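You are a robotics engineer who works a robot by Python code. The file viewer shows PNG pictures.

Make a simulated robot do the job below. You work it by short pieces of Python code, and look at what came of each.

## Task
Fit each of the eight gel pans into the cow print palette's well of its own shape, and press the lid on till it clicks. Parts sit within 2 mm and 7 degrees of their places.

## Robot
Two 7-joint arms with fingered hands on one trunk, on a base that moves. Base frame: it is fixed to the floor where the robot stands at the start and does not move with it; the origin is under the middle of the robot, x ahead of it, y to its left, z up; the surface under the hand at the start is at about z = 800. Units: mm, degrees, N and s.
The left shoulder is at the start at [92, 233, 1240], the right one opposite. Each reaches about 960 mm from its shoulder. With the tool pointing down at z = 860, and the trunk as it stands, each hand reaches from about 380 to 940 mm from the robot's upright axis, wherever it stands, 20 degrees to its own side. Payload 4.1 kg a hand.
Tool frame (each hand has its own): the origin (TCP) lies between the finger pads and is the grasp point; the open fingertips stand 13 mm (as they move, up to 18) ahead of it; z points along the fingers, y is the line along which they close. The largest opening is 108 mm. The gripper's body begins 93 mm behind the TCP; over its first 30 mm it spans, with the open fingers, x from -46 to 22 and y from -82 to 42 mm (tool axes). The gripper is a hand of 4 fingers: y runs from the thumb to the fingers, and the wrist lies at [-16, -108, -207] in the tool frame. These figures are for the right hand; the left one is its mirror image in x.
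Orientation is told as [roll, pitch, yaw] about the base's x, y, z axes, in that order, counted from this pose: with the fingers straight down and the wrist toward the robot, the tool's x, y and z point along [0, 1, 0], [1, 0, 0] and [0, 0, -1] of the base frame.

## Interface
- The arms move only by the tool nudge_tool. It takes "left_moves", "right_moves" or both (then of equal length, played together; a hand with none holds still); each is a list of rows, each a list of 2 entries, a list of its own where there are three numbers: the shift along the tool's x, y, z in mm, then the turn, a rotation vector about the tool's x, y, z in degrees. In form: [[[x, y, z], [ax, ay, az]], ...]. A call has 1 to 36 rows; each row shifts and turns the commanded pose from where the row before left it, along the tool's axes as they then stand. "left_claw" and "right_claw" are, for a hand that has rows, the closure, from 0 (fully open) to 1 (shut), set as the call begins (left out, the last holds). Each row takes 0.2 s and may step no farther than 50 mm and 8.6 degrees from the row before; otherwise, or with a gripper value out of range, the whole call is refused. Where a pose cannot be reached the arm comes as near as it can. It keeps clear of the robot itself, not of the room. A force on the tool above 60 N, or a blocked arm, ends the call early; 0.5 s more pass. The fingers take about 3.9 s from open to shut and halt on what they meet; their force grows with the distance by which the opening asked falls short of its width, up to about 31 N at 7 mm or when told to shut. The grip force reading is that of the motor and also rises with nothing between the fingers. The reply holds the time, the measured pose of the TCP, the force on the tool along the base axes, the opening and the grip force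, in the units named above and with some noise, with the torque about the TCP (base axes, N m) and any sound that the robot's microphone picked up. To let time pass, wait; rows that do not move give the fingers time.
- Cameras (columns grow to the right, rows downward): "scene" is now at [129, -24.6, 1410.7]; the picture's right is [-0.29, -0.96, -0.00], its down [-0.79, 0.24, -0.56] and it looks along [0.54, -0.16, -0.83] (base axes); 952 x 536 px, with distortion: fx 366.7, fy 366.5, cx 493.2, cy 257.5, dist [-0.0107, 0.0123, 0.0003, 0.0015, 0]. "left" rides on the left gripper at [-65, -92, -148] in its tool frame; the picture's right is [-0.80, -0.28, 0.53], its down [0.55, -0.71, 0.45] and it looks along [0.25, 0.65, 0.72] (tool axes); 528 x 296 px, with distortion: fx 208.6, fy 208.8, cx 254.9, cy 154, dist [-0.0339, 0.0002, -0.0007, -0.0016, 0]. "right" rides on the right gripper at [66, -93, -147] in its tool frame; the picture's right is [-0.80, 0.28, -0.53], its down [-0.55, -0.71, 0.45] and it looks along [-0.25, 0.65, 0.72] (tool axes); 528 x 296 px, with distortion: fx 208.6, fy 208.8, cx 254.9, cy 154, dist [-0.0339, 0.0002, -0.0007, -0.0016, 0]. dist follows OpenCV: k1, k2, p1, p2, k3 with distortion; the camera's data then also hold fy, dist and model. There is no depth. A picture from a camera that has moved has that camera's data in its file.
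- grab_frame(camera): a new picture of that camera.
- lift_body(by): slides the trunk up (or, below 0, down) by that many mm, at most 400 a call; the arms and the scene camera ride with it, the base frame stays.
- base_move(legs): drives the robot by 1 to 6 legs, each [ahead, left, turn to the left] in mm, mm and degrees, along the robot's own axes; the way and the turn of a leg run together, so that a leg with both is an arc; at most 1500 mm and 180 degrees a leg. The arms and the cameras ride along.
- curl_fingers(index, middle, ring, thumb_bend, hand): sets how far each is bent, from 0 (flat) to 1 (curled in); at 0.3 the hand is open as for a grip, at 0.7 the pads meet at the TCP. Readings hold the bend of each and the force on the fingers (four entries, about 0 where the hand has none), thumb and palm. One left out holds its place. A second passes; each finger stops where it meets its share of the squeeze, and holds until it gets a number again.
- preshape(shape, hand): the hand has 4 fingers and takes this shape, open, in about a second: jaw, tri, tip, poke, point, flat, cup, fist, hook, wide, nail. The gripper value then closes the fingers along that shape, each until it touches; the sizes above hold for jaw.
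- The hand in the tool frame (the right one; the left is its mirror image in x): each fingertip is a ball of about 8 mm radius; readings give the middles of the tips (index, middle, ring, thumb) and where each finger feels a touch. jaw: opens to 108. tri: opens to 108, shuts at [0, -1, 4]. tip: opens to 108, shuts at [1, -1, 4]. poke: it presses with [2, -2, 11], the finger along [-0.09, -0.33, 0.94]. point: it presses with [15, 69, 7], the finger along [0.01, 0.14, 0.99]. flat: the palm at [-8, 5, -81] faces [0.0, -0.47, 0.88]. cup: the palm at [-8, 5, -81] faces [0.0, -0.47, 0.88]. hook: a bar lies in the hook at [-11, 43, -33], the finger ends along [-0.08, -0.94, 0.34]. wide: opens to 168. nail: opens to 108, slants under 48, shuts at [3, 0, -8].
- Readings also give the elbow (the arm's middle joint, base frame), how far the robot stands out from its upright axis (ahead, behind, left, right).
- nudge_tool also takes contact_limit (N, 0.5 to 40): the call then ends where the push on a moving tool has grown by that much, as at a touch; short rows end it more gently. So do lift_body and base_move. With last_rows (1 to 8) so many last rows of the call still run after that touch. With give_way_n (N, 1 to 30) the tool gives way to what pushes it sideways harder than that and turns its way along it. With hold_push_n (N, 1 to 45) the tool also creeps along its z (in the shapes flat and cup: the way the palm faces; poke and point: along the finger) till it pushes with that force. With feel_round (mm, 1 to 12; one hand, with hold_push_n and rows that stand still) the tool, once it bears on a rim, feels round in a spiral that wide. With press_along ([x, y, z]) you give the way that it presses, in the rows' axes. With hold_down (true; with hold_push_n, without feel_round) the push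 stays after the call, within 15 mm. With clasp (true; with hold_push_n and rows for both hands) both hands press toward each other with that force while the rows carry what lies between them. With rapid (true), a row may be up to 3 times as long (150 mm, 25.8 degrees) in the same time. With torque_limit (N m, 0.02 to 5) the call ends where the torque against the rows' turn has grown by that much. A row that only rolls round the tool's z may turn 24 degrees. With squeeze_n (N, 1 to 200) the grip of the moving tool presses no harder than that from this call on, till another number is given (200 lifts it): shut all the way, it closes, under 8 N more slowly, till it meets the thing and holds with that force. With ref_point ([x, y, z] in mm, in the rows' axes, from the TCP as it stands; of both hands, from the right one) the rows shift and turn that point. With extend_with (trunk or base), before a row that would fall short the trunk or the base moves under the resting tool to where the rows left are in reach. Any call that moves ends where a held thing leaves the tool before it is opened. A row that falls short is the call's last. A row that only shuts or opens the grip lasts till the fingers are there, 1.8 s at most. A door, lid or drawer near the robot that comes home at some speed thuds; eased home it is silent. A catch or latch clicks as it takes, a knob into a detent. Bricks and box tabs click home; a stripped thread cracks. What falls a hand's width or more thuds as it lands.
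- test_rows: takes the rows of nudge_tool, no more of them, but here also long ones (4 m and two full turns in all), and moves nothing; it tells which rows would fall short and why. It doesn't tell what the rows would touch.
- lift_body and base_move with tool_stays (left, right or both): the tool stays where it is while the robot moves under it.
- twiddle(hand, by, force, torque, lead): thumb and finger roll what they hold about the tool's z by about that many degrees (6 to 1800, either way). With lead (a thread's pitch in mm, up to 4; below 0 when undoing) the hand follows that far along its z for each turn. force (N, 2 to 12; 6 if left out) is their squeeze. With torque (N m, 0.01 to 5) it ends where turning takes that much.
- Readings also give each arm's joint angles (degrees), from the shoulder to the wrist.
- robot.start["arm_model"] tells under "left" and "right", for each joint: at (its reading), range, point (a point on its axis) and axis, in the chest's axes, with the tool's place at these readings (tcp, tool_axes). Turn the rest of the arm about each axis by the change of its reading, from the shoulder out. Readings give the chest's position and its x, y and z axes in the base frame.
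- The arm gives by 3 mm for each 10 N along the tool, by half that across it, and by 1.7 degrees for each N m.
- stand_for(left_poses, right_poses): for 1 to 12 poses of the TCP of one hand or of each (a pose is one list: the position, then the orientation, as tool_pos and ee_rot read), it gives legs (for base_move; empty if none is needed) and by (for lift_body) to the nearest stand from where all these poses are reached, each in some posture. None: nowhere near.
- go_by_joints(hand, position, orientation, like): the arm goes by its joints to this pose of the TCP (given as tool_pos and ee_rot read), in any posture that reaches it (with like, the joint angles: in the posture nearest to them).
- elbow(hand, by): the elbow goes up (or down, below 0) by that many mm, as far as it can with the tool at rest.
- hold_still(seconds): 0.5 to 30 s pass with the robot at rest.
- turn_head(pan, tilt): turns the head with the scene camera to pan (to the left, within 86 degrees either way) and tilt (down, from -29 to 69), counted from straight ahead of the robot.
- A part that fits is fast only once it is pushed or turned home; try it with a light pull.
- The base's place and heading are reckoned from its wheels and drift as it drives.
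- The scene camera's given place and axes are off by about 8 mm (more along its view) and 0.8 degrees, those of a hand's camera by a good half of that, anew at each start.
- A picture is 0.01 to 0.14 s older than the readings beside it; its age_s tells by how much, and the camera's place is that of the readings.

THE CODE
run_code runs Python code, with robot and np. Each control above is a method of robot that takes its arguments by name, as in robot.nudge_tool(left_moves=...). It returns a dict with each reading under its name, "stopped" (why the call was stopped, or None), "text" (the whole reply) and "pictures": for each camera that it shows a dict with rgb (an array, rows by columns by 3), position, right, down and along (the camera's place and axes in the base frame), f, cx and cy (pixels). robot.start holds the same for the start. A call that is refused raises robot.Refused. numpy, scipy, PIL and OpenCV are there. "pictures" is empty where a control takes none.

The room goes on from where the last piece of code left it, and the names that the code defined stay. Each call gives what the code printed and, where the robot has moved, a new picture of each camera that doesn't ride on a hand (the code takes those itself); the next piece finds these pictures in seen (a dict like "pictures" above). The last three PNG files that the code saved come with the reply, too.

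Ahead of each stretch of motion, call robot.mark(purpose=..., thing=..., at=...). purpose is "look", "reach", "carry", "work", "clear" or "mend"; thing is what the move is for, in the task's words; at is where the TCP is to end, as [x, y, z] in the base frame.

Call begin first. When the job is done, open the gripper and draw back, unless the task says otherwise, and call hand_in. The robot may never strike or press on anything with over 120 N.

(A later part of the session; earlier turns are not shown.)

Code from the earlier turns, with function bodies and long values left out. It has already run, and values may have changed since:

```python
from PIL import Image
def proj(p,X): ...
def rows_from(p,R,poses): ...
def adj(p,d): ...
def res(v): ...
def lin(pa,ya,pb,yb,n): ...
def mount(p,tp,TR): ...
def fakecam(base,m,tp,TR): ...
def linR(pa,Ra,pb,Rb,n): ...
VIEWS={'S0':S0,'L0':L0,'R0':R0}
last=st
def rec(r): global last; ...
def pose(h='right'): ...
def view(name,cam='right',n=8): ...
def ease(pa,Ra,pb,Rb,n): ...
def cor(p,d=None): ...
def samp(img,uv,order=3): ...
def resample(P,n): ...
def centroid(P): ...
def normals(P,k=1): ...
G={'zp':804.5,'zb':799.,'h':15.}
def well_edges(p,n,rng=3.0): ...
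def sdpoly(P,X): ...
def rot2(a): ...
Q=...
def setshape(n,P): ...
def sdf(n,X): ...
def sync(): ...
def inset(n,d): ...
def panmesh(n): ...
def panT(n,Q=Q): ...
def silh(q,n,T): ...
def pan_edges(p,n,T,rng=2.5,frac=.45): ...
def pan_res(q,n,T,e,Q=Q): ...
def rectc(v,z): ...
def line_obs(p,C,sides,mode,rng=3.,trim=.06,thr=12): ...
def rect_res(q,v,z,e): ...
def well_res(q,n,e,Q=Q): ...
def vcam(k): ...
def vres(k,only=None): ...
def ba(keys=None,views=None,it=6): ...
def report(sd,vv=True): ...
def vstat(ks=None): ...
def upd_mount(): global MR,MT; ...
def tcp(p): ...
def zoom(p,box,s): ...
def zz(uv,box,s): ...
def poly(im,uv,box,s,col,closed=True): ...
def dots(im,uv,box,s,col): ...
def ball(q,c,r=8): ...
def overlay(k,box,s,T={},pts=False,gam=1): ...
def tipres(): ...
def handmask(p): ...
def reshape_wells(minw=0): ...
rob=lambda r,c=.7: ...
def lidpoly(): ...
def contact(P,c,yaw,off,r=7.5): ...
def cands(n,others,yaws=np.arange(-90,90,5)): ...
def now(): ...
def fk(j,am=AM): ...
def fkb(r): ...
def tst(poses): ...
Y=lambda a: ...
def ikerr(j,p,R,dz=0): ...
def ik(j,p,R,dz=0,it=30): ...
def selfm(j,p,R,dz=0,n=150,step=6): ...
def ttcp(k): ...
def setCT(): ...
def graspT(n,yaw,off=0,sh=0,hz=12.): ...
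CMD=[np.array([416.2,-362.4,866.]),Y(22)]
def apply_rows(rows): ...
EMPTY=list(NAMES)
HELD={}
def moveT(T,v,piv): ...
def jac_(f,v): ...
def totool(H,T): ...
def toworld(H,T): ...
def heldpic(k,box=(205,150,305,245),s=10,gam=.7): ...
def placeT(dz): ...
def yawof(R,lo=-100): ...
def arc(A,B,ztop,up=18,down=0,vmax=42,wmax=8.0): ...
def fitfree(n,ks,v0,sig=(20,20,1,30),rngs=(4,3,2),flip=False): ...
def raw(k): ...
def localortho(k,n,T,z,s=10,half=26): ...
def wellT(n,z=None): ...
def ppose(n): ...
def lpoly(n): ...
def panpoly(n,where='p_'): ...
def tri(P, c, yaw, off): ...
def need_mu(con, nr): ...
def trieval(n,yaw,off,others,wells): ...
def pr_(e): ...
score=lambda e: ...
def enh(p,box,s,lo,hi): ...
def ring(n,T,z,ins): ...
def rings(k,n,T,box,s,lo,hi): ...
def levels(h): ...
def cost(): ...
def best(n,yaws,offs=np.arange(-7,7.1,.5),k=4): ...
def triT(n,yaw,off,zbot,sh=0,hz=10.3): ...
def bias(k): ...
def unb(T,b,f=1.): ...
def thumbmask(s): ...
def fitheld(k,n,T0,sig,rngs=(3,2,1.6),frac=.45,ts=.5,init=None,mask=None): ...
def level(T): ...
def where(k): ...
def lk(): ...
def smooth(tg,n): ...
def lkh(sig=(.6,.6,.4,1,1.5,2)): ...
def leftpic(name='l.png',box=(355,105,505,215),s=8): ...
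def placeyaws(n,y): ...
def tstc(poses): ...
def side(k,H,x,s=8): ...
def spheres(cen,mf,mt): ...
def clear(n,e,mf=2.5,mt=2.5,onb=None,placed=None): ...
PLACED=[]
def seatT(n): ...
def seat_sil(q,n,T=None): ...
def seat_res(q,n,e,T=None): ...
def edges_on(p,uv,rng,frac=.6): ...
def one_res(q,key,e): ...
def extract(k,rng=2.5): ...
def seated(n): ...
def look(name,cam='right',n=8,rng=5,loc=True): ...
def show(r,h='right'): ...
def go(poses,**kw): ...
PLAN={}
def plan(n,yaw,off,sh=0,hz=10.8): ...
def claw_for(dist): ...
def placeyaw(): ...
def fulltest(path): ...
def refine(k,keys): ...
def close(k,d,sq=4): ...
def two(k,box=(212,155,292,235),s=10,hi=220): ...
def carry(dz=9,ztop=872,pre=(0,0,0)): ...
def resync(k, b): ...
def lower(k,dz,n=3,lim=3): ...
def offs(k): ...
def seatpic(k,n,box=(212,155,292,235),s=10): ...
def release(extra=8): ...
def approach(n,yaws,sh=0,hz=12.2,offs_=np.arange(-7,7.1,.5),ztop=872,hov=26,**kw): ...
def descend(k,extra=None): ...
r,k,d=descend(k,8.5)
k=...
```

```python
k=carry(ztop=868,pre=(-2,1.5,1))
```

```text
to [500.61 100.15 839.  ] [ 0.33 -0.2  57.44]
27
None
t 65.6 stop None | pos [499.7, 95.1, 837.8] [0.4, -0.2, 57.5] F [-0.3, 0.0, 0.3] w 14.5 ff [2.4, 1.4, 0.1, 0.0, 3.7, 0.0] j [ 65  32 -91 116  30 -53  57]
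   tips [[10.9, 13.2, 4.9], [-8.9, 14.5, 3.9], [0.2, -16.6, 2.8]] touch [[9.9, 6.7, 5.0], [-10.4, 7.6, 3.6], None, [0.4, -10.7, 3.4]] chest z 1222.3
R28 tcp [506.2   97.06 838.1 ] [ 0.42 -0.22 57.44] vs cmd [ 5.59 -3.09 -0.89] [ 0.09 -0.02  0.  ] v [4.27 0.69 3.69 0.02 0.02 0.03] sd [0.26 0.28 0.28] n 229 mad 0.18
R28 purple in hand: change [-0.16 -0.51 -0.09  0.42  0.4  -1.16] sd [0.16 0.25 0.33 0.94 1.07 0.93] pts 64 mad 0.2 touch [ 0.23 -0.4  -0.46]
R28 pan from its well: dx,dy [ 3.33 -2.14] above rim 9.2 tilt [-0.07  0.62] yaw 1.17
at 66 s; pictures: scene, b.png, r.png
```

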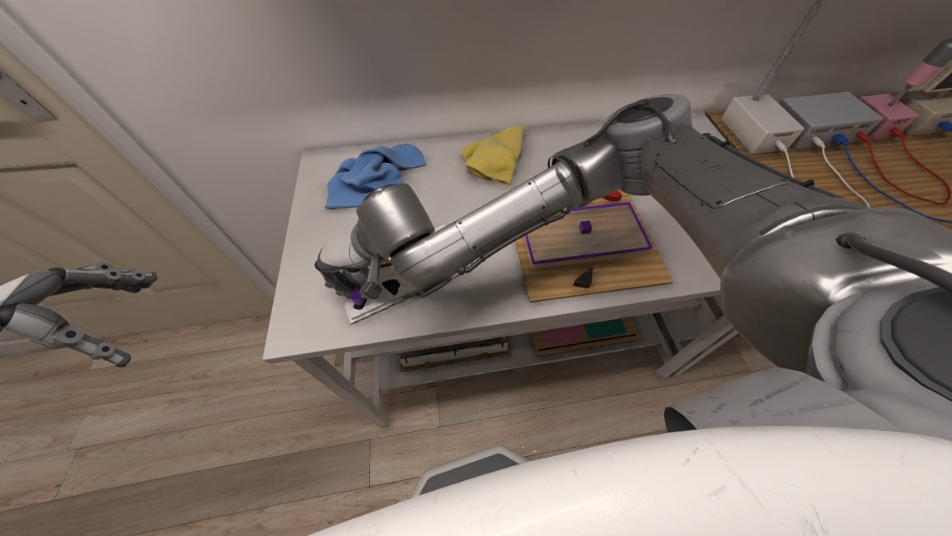

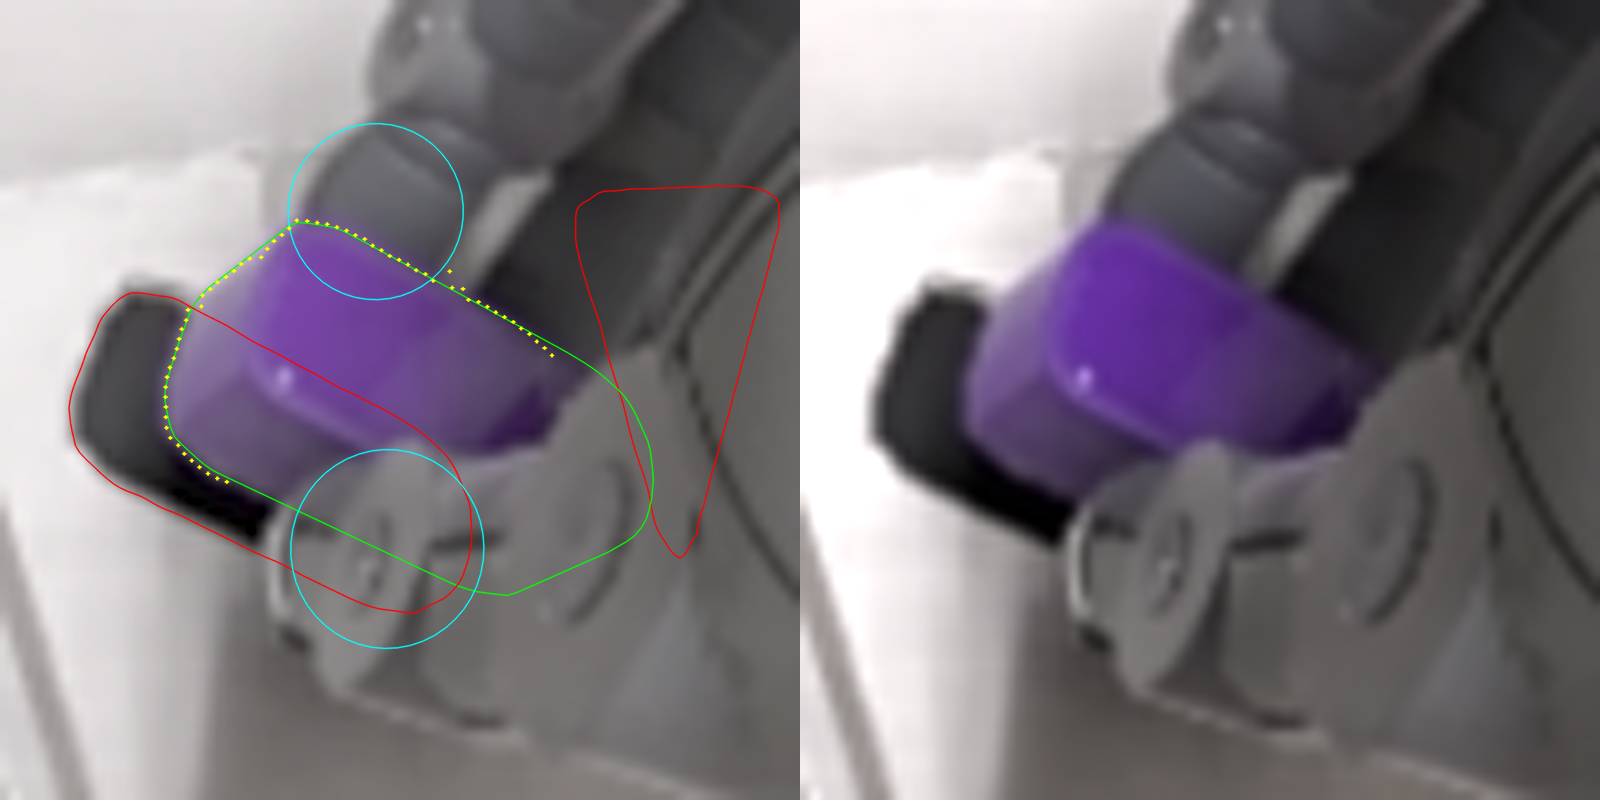

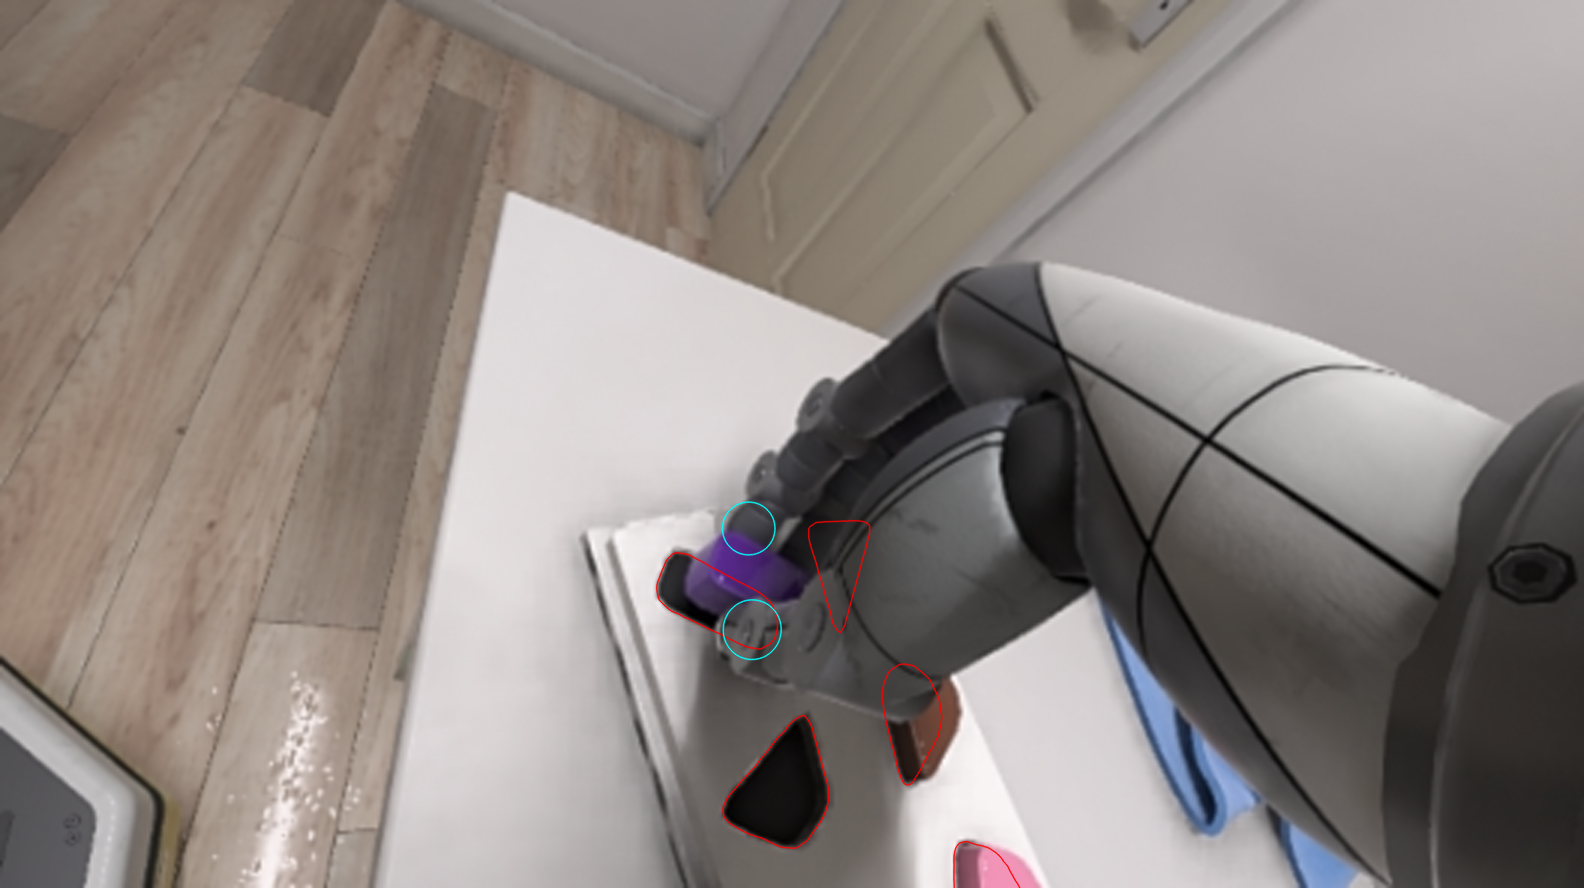

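```python
def setin(k):
    k=lower(k,.2,4)
    if np.linalg.norm(offs(k))>2.5: return k
    k=lower(k,-min(2.2,HELD['T'][0][2]-13.6),2,2.5)
    if np.linalg.norm(offs(k))<1.0: k=release()
    return k
k=setin(k)
```

```text
t 66.8 stop None | pos [495.7, 97.3, 829.0] [0.1, -0.6, 56.4] F [0.5, 0.3, -1.0] w 14.5 ff [2.4, 1.4, 0.1, 0.1, 3.7, 0.0] j [ 64  31 -91 115  28 -53  59]
   tips [[10.9, 13.2, 4.9], [-8.9, 14.5, 3.9], [0.2, -16.6, 2.8]] touch [[9.1, 6.5, 4.9], [-10.2, 8.2, 4.2], None, [-0.5, -11.1, 3.2]] chest z 1220.6
R29 tcp [502.97  99.88 829.44] [ 0.13 -0.61 56.53] vs cmd [ 5.83 -2.37 -0.57] [ 0.28 -0.01  0.26] v [ 4.39 -0.87  4.63  0.    0.03  0.09] sd [0.26 0.33 0.4 ] n 203 mad 0.25
R29 pan from its well: dx,dy [0.2  0.75] above rim 0.52 tilt [0.1  0.16] yaw 0.27
t 67.5 stop None | pos [495.7, 97.7, 827.5] [-0.4, -0.7, 56.0] F [-0.5, -0.1, 0.4] w 14.5 ff [2.3, 1.4, 0.0, 0.1, 3.7, 0.0] j [ 64  30 -91 115  27 -54  60]
   tips [[10.9, 13.2, 4.9], [-8.9, 14.5, 3.9], [0.2, -16.6, 2.8]] touch [[9.6, 7.3, 5.3], [-10.3, 8.0, 4.2], None, [0.3, -11.0, 3.1]] chest z 1220.6
R30 tcp [502.73  99.18 827.35] [-0.29 -0.73 56.01] vs cmd [ 5.83 -2.34  0.07] [ 0.04 -0.13 -0.  ] v [ 4.59 -0.65  3.96  0.01  0.02  0.06] sd [0.26 0.33 0.41] n 200 mad 0.28
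R30 pan from its well: dx,dy [0.07 0.02] above rim -1.57 tilt [-0.03 -0.26] yaw -0.27
t 69.0 stop None | pos [495.7, 97.6, 827.5] [-0.4, -0.7, 56.0] F [0.12, 0.17, -0.2] w 22.3 ff [0.0, 0.1, 0.0, 0.1, 0.0, 0.0] j [ 64  30 -91 115  27 -54  60]
   tips [[9.6, 19.0, 5.1], [-9.3, 18.4, 4.5], [-0.7, -20.6, 3.2]] touch None chest z 1220.6
R31 tcp [502.95  99.04 827.16] [-0.27 -0.71 56.03] vs cmd [ 6.05 -2.48 -0.12] [ 0.07 -0.11  0.02] v [ 4.73 -0.47  4.27  0.01  0.01  0.05] sd [0.26 0.33 0.41] n 202 mad 0.29
at 69 s; pictures: scene, b.png, a.png, l.png
```

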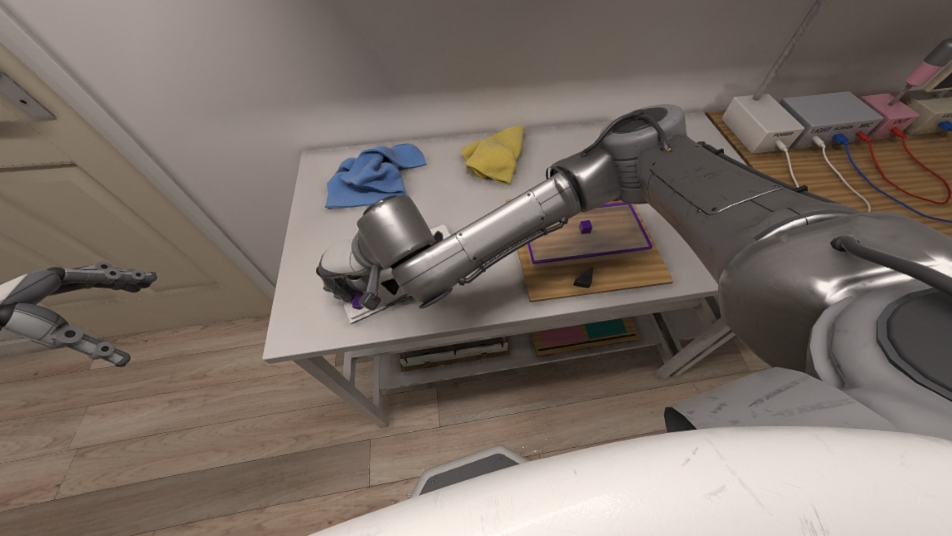

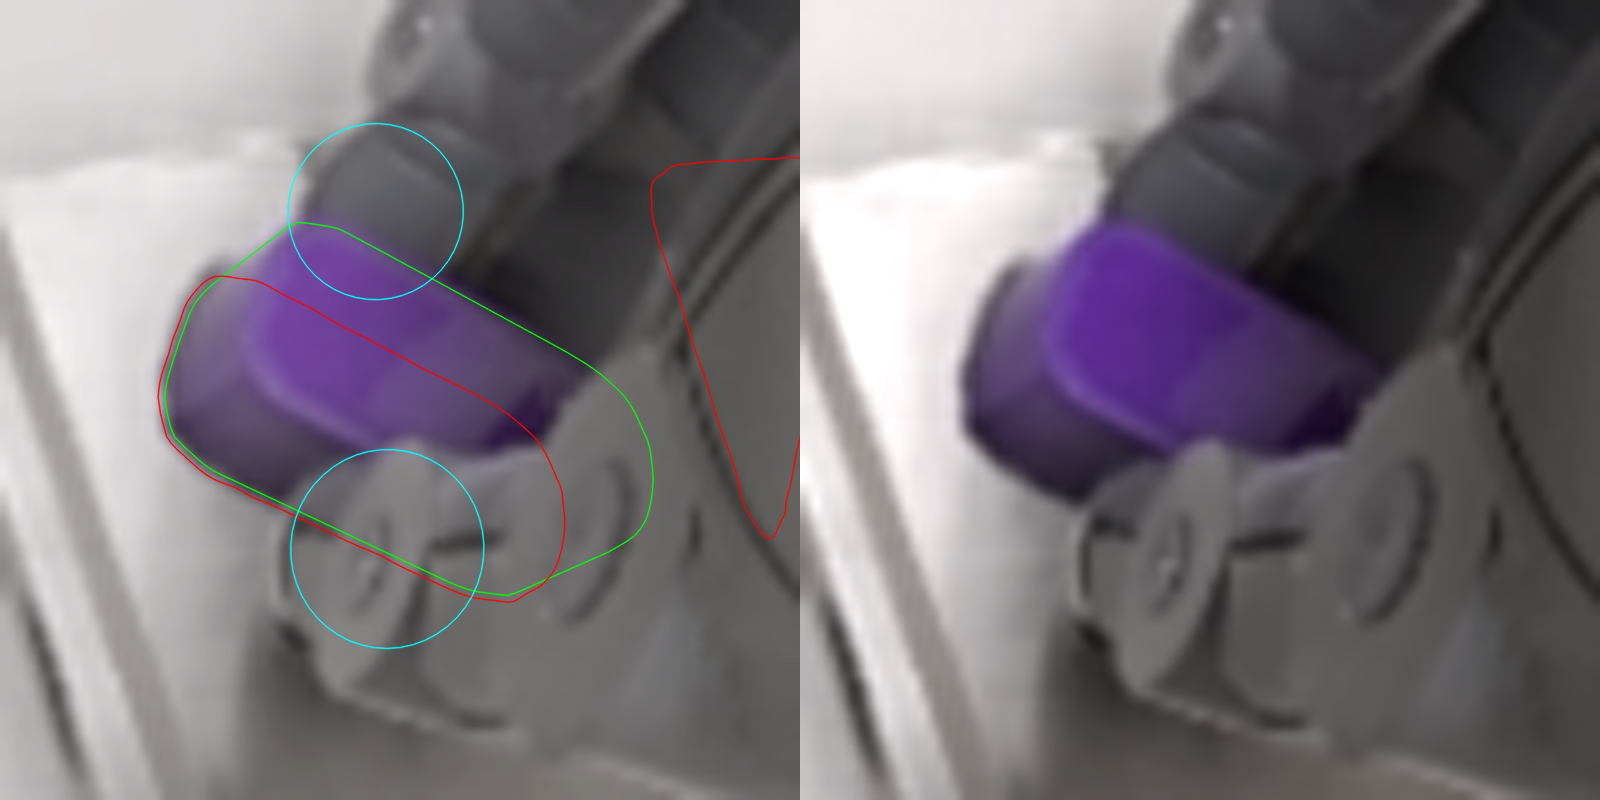

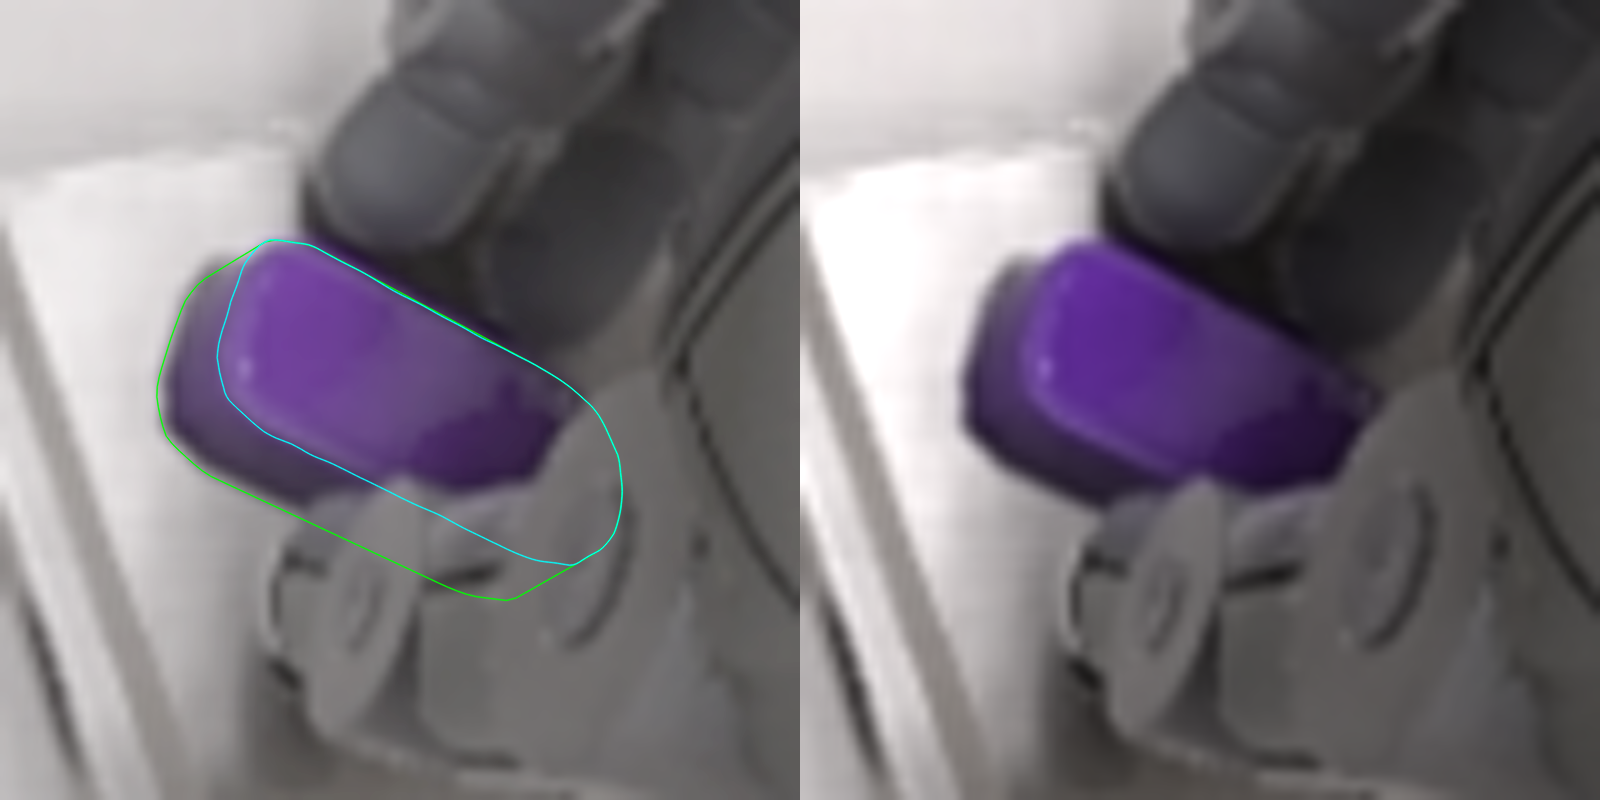

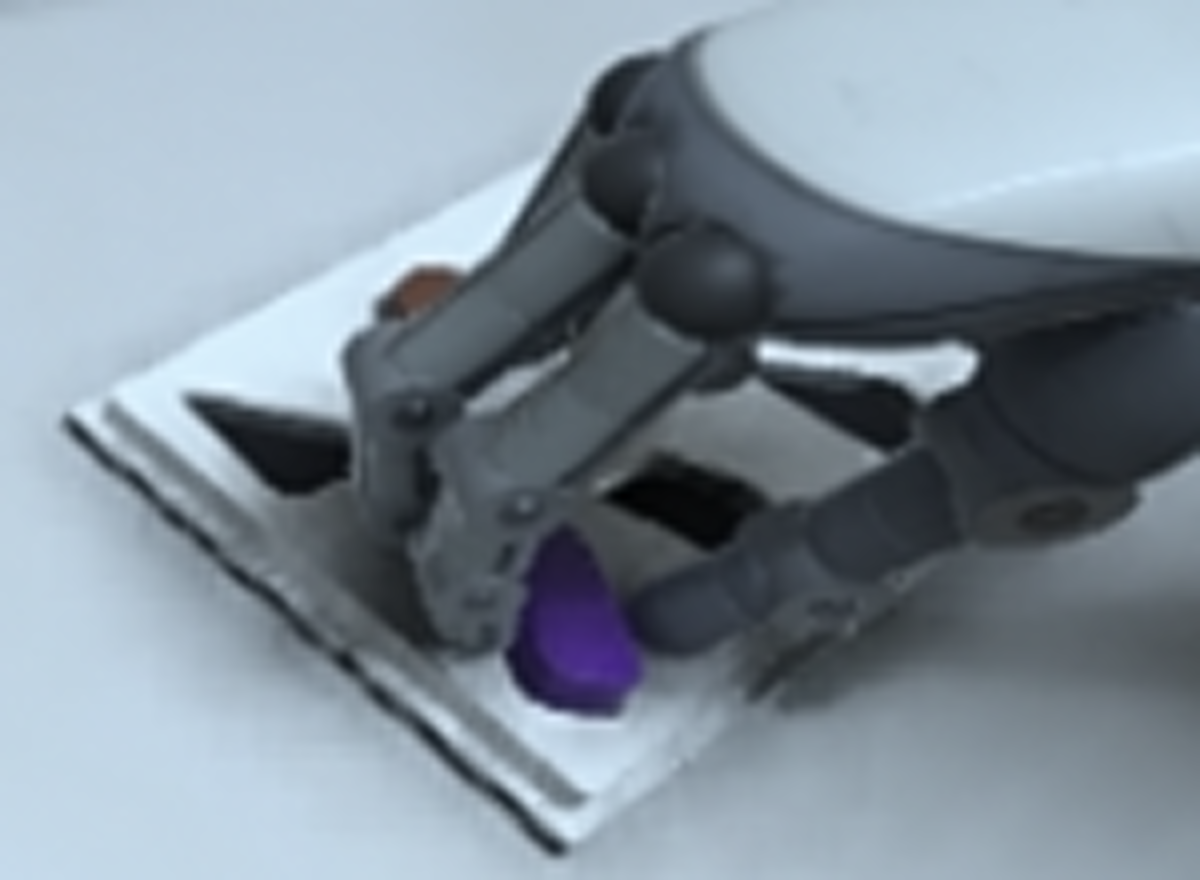

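```python
k=approach('blue',range(31,38),sh=2,offs_=np.arange(-1,2.1,.5),right_claw=claw_for(43.5))
```

```text
yaw   32 off  1.0 mu  2.3 worst  6.5 ang [-3. -1.  2.] dy -0.5 w 21.8 lid 10.5 pan 14.8 gold well 18.7 pink
  yaw   33 off  0.5 mu  1.4 worst  7.8 ang [-4.  2.  1.] dy -0.2 w 21.6 lid 10.7 pan 14.5 gold well 18.6 pink
blue grasp [ 616.79 -298.47  822.62] mu 2 7 [-3. -1.  2.] dy -0.5 centres apart 34.8
{'lid': (34.5, 1.2)}
14 None
t 72.9 stop None | pos [617.7, -300.0, 848.1] [0.4, -0.3, 32.2] F [-0.5, 0.0, 0.1] w 27.6 ff [0.0, 0.0, 0.0, 0.1, 0.0, 0.1] j [ 59  74 -90 112  44 -26  46]
   tips [[10.2, 21.3, 4.7], [-9.2, 21.1, 3.3], [-1.4, -21.3, 2.9]] touch None chest z 1220.9
R32 tcp [ 618.21 -301.15  847.32] [ 0.56 -0.12 32.26] vs cmd [ 1.43 -2.67 -1.29] [ 0.56 -0.12  0.26] v [ 2.24 -0.63  1.02 -0.   -0.15  0.01] sd [0.18 0.14 0.14] n 627 mad 0.15
to go [ -1.43   2.67 -24.71]
at 73 s; pictures: scene, r.png
```

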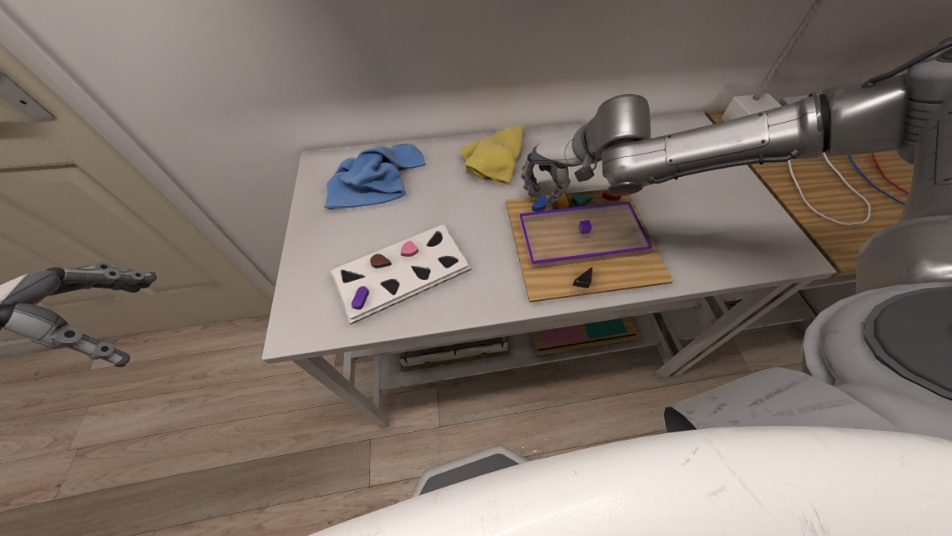

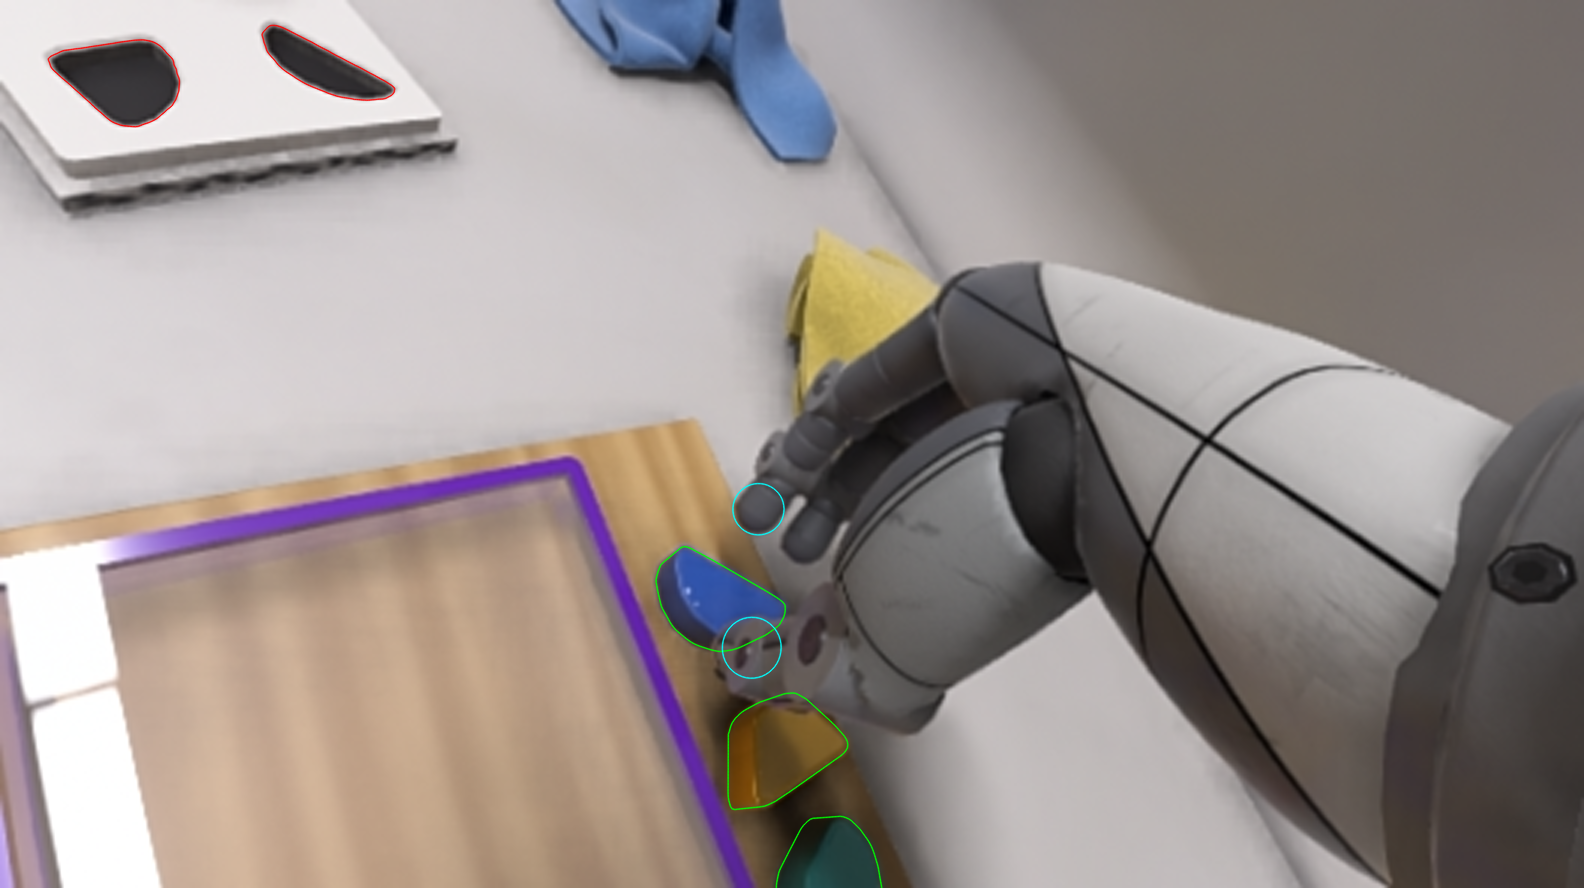

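```python
PLAN['sh']=1.3
r,k,d=descend(k)
if not r['stopped'] and np.abs(d).max()<3:
    k=close(k,d); Image.fromarray(two(k,hi=200)).save('b.png')
```

```text
blue grasp [ 616.18 -298.83  822.62] mu 2 6 [-3. -1.  2.] dy -0.5 centres apart 34.8
t 74.2 stop None | pos [616.4, -300.0, 821.9] [-0.4, 0.2, 31.7] F [-0.2, -0.1, 0.6] w 27.6 ff [0.1, 0.0, 0.1, 0.0, 0.0, 0.0] j [ 55  72 -88 110  39 -27  48]
   tips [[10.2, 21.3, 4.7], [-9.2, 21.1, 3.3], [-1.4, -21.3, 2.9]] touch None chest z 1220.9
R33 tcp [ 617.11 -300.53  821.57] [-0.44  0.26 31.68] vs cmd [ 2.36 -4.37 -2.34] [ 0.13  0.14 -0.06] v [ 0.23  0.01  0.53  0.06 -0.11  0.  ] sd [0.18 0.13 0.14] n 356 mad 0.16
left to go (tool axes) [ 1.94  0.11 -1.04]
t 75.5 stop None | pos [615.5, -297.6, 823.6] [-0.4, 0.1, 31.8] F [0.06, 0.18, 0.19] w 20.0 ff [1.3, 1.9, 0.0, 0.0, 3.1, 0.1] j [ 55  72 -88 110  39 -28  48]
   tips [[9.6, 17.1, 3.9], [-8.7, 17.4, 3.8], [0.1, -17.5, 2.5]] touch [[9.0, 11.0, 4.2], [-9.2, 11.2, 3.5], None, [-0.6, -11.3, 2.9]] chest z 1220.9
R34 tcp [ 616.09 -298.55  822.51] [-0.44  0.2  31.71] vs cmd [ 2.16 -3.72 -2.22] [ 0.13  0.09 -0.03] v [ 0.95  0.36  0.66  0.1  -0.11  0.01] sd [0.18 0.12 0.14] n 335 mad 0.18
R34 blue in hand: change [ 0.63  1.44 -0.14 -0.05  0.13  4.04] sd [0.16 0.2  0.24 0.49 0.48 0.79] pts 68 mad 0.16 touch [-0.65  0.21  1.05]
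pan in hand [-0.76  2.2  15.76]
at 75 s; pictures: scene, b.png
```

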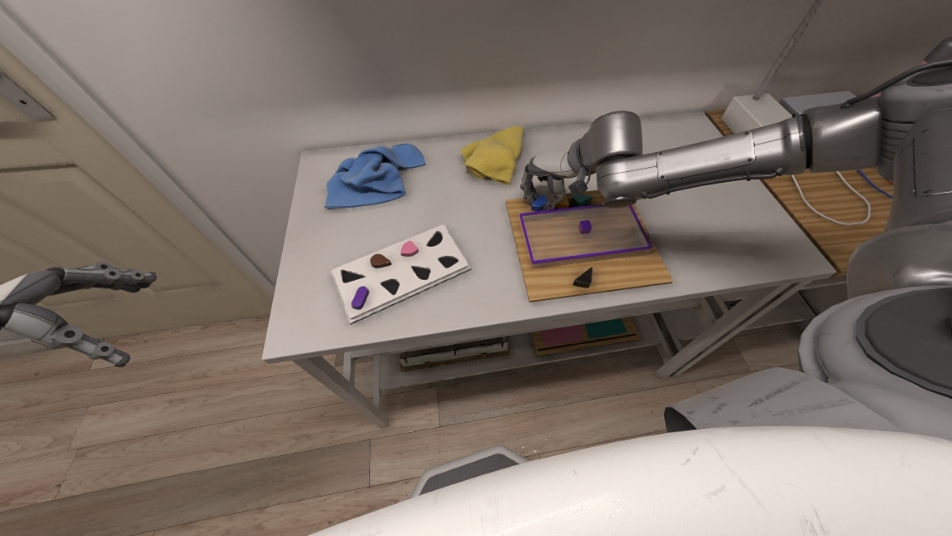

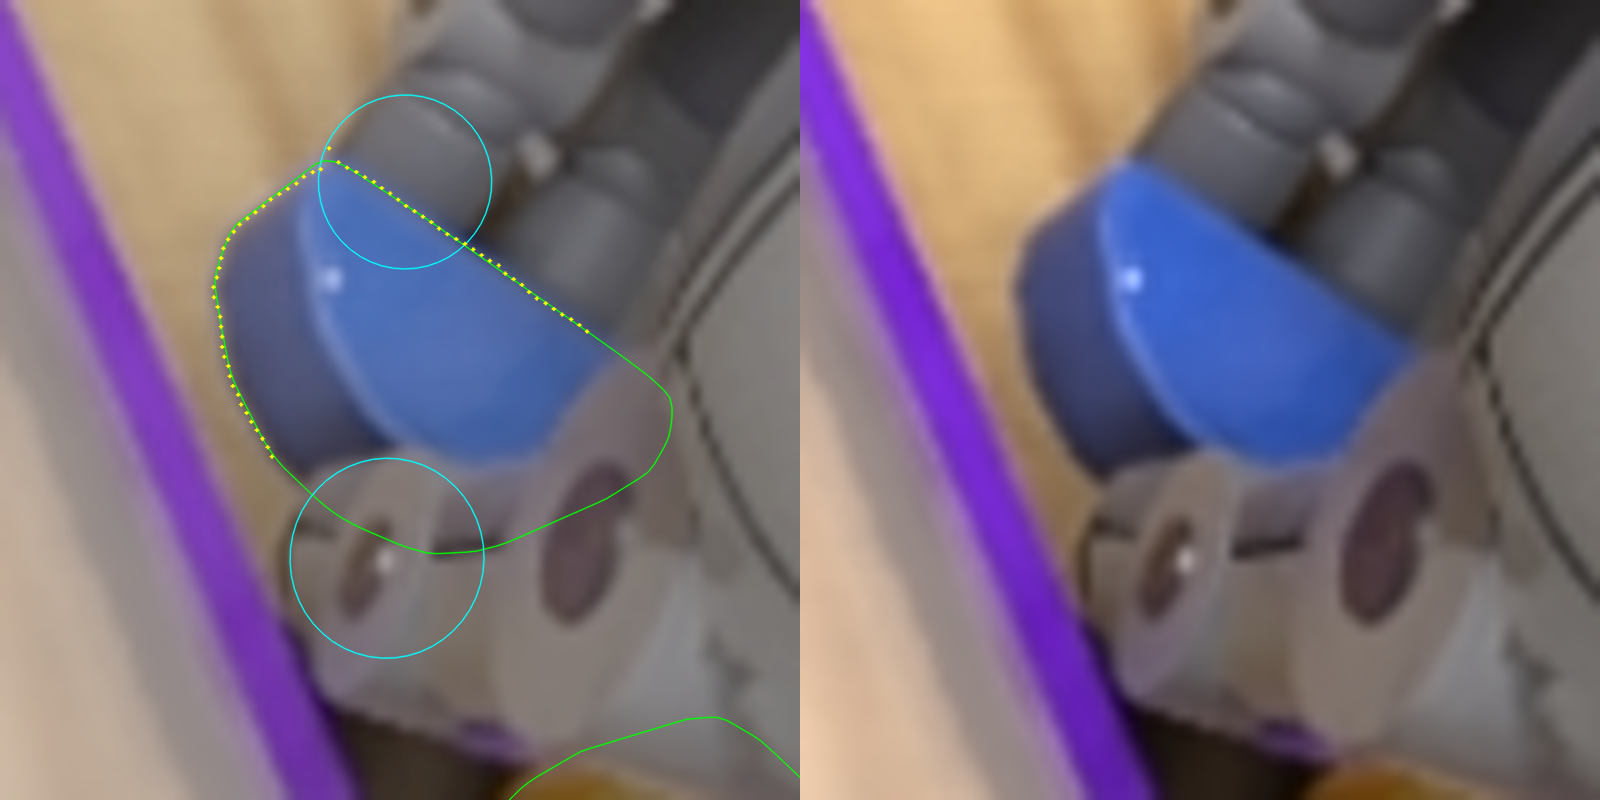

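```python
k=carry(ztop=860,pre=(-3,3,1))
```

```text
to [588.46 -59.15 838.56] [-0.55  0.29 48.38]
11
None
t 78.2 stop None | pos [589.2, -61.7, 839.2] [-0.4, 0.0, 48.2] F [-0.1, 0.7, -0.3] w 19.8 ff [1.1, 1.8, 0.0, 0.0, 2.9, 0.0] j [ 64  50 -89 114  37 -42  50]
   tips [[9.6, 17.1, 3.9], [-8.7, 17.4, 3.8], [0.1, -17.5, 2.5]] touch [[9.1, 11.2, 4.3], [-9.4, 10.5, 3.3], None, [-1.3, -10.7, 2.6]] chest z 1220.8
R35 tcp [594.54 -61.48 838.27] [-0.47  0.43 48.21] vs cmd [ 6.09 -2.33 -0.29] [ 0.09  0.14 -0.17] v [ 3.28 -0.92  2.91 -0.15 -0.05 -0.17] sd [0.17 0.17 0.12] n 962 mad 0.17
R35 blue in hand: change [ 0.31 -0.32 -0.17  0.18 -0.07 -0.25] sd [0.18 0.25 0.33 0.92 1.02 0.93] pts 68 mad 0.25 touch [-0.1  -0.18  0.19]
R35 pan from its well: dx,dy [2.58 0.59] above rim 9.86 tilt [-0.22  0.23] yaw 0.08
at 78 s; pictures: scene, b.png, r.png
```

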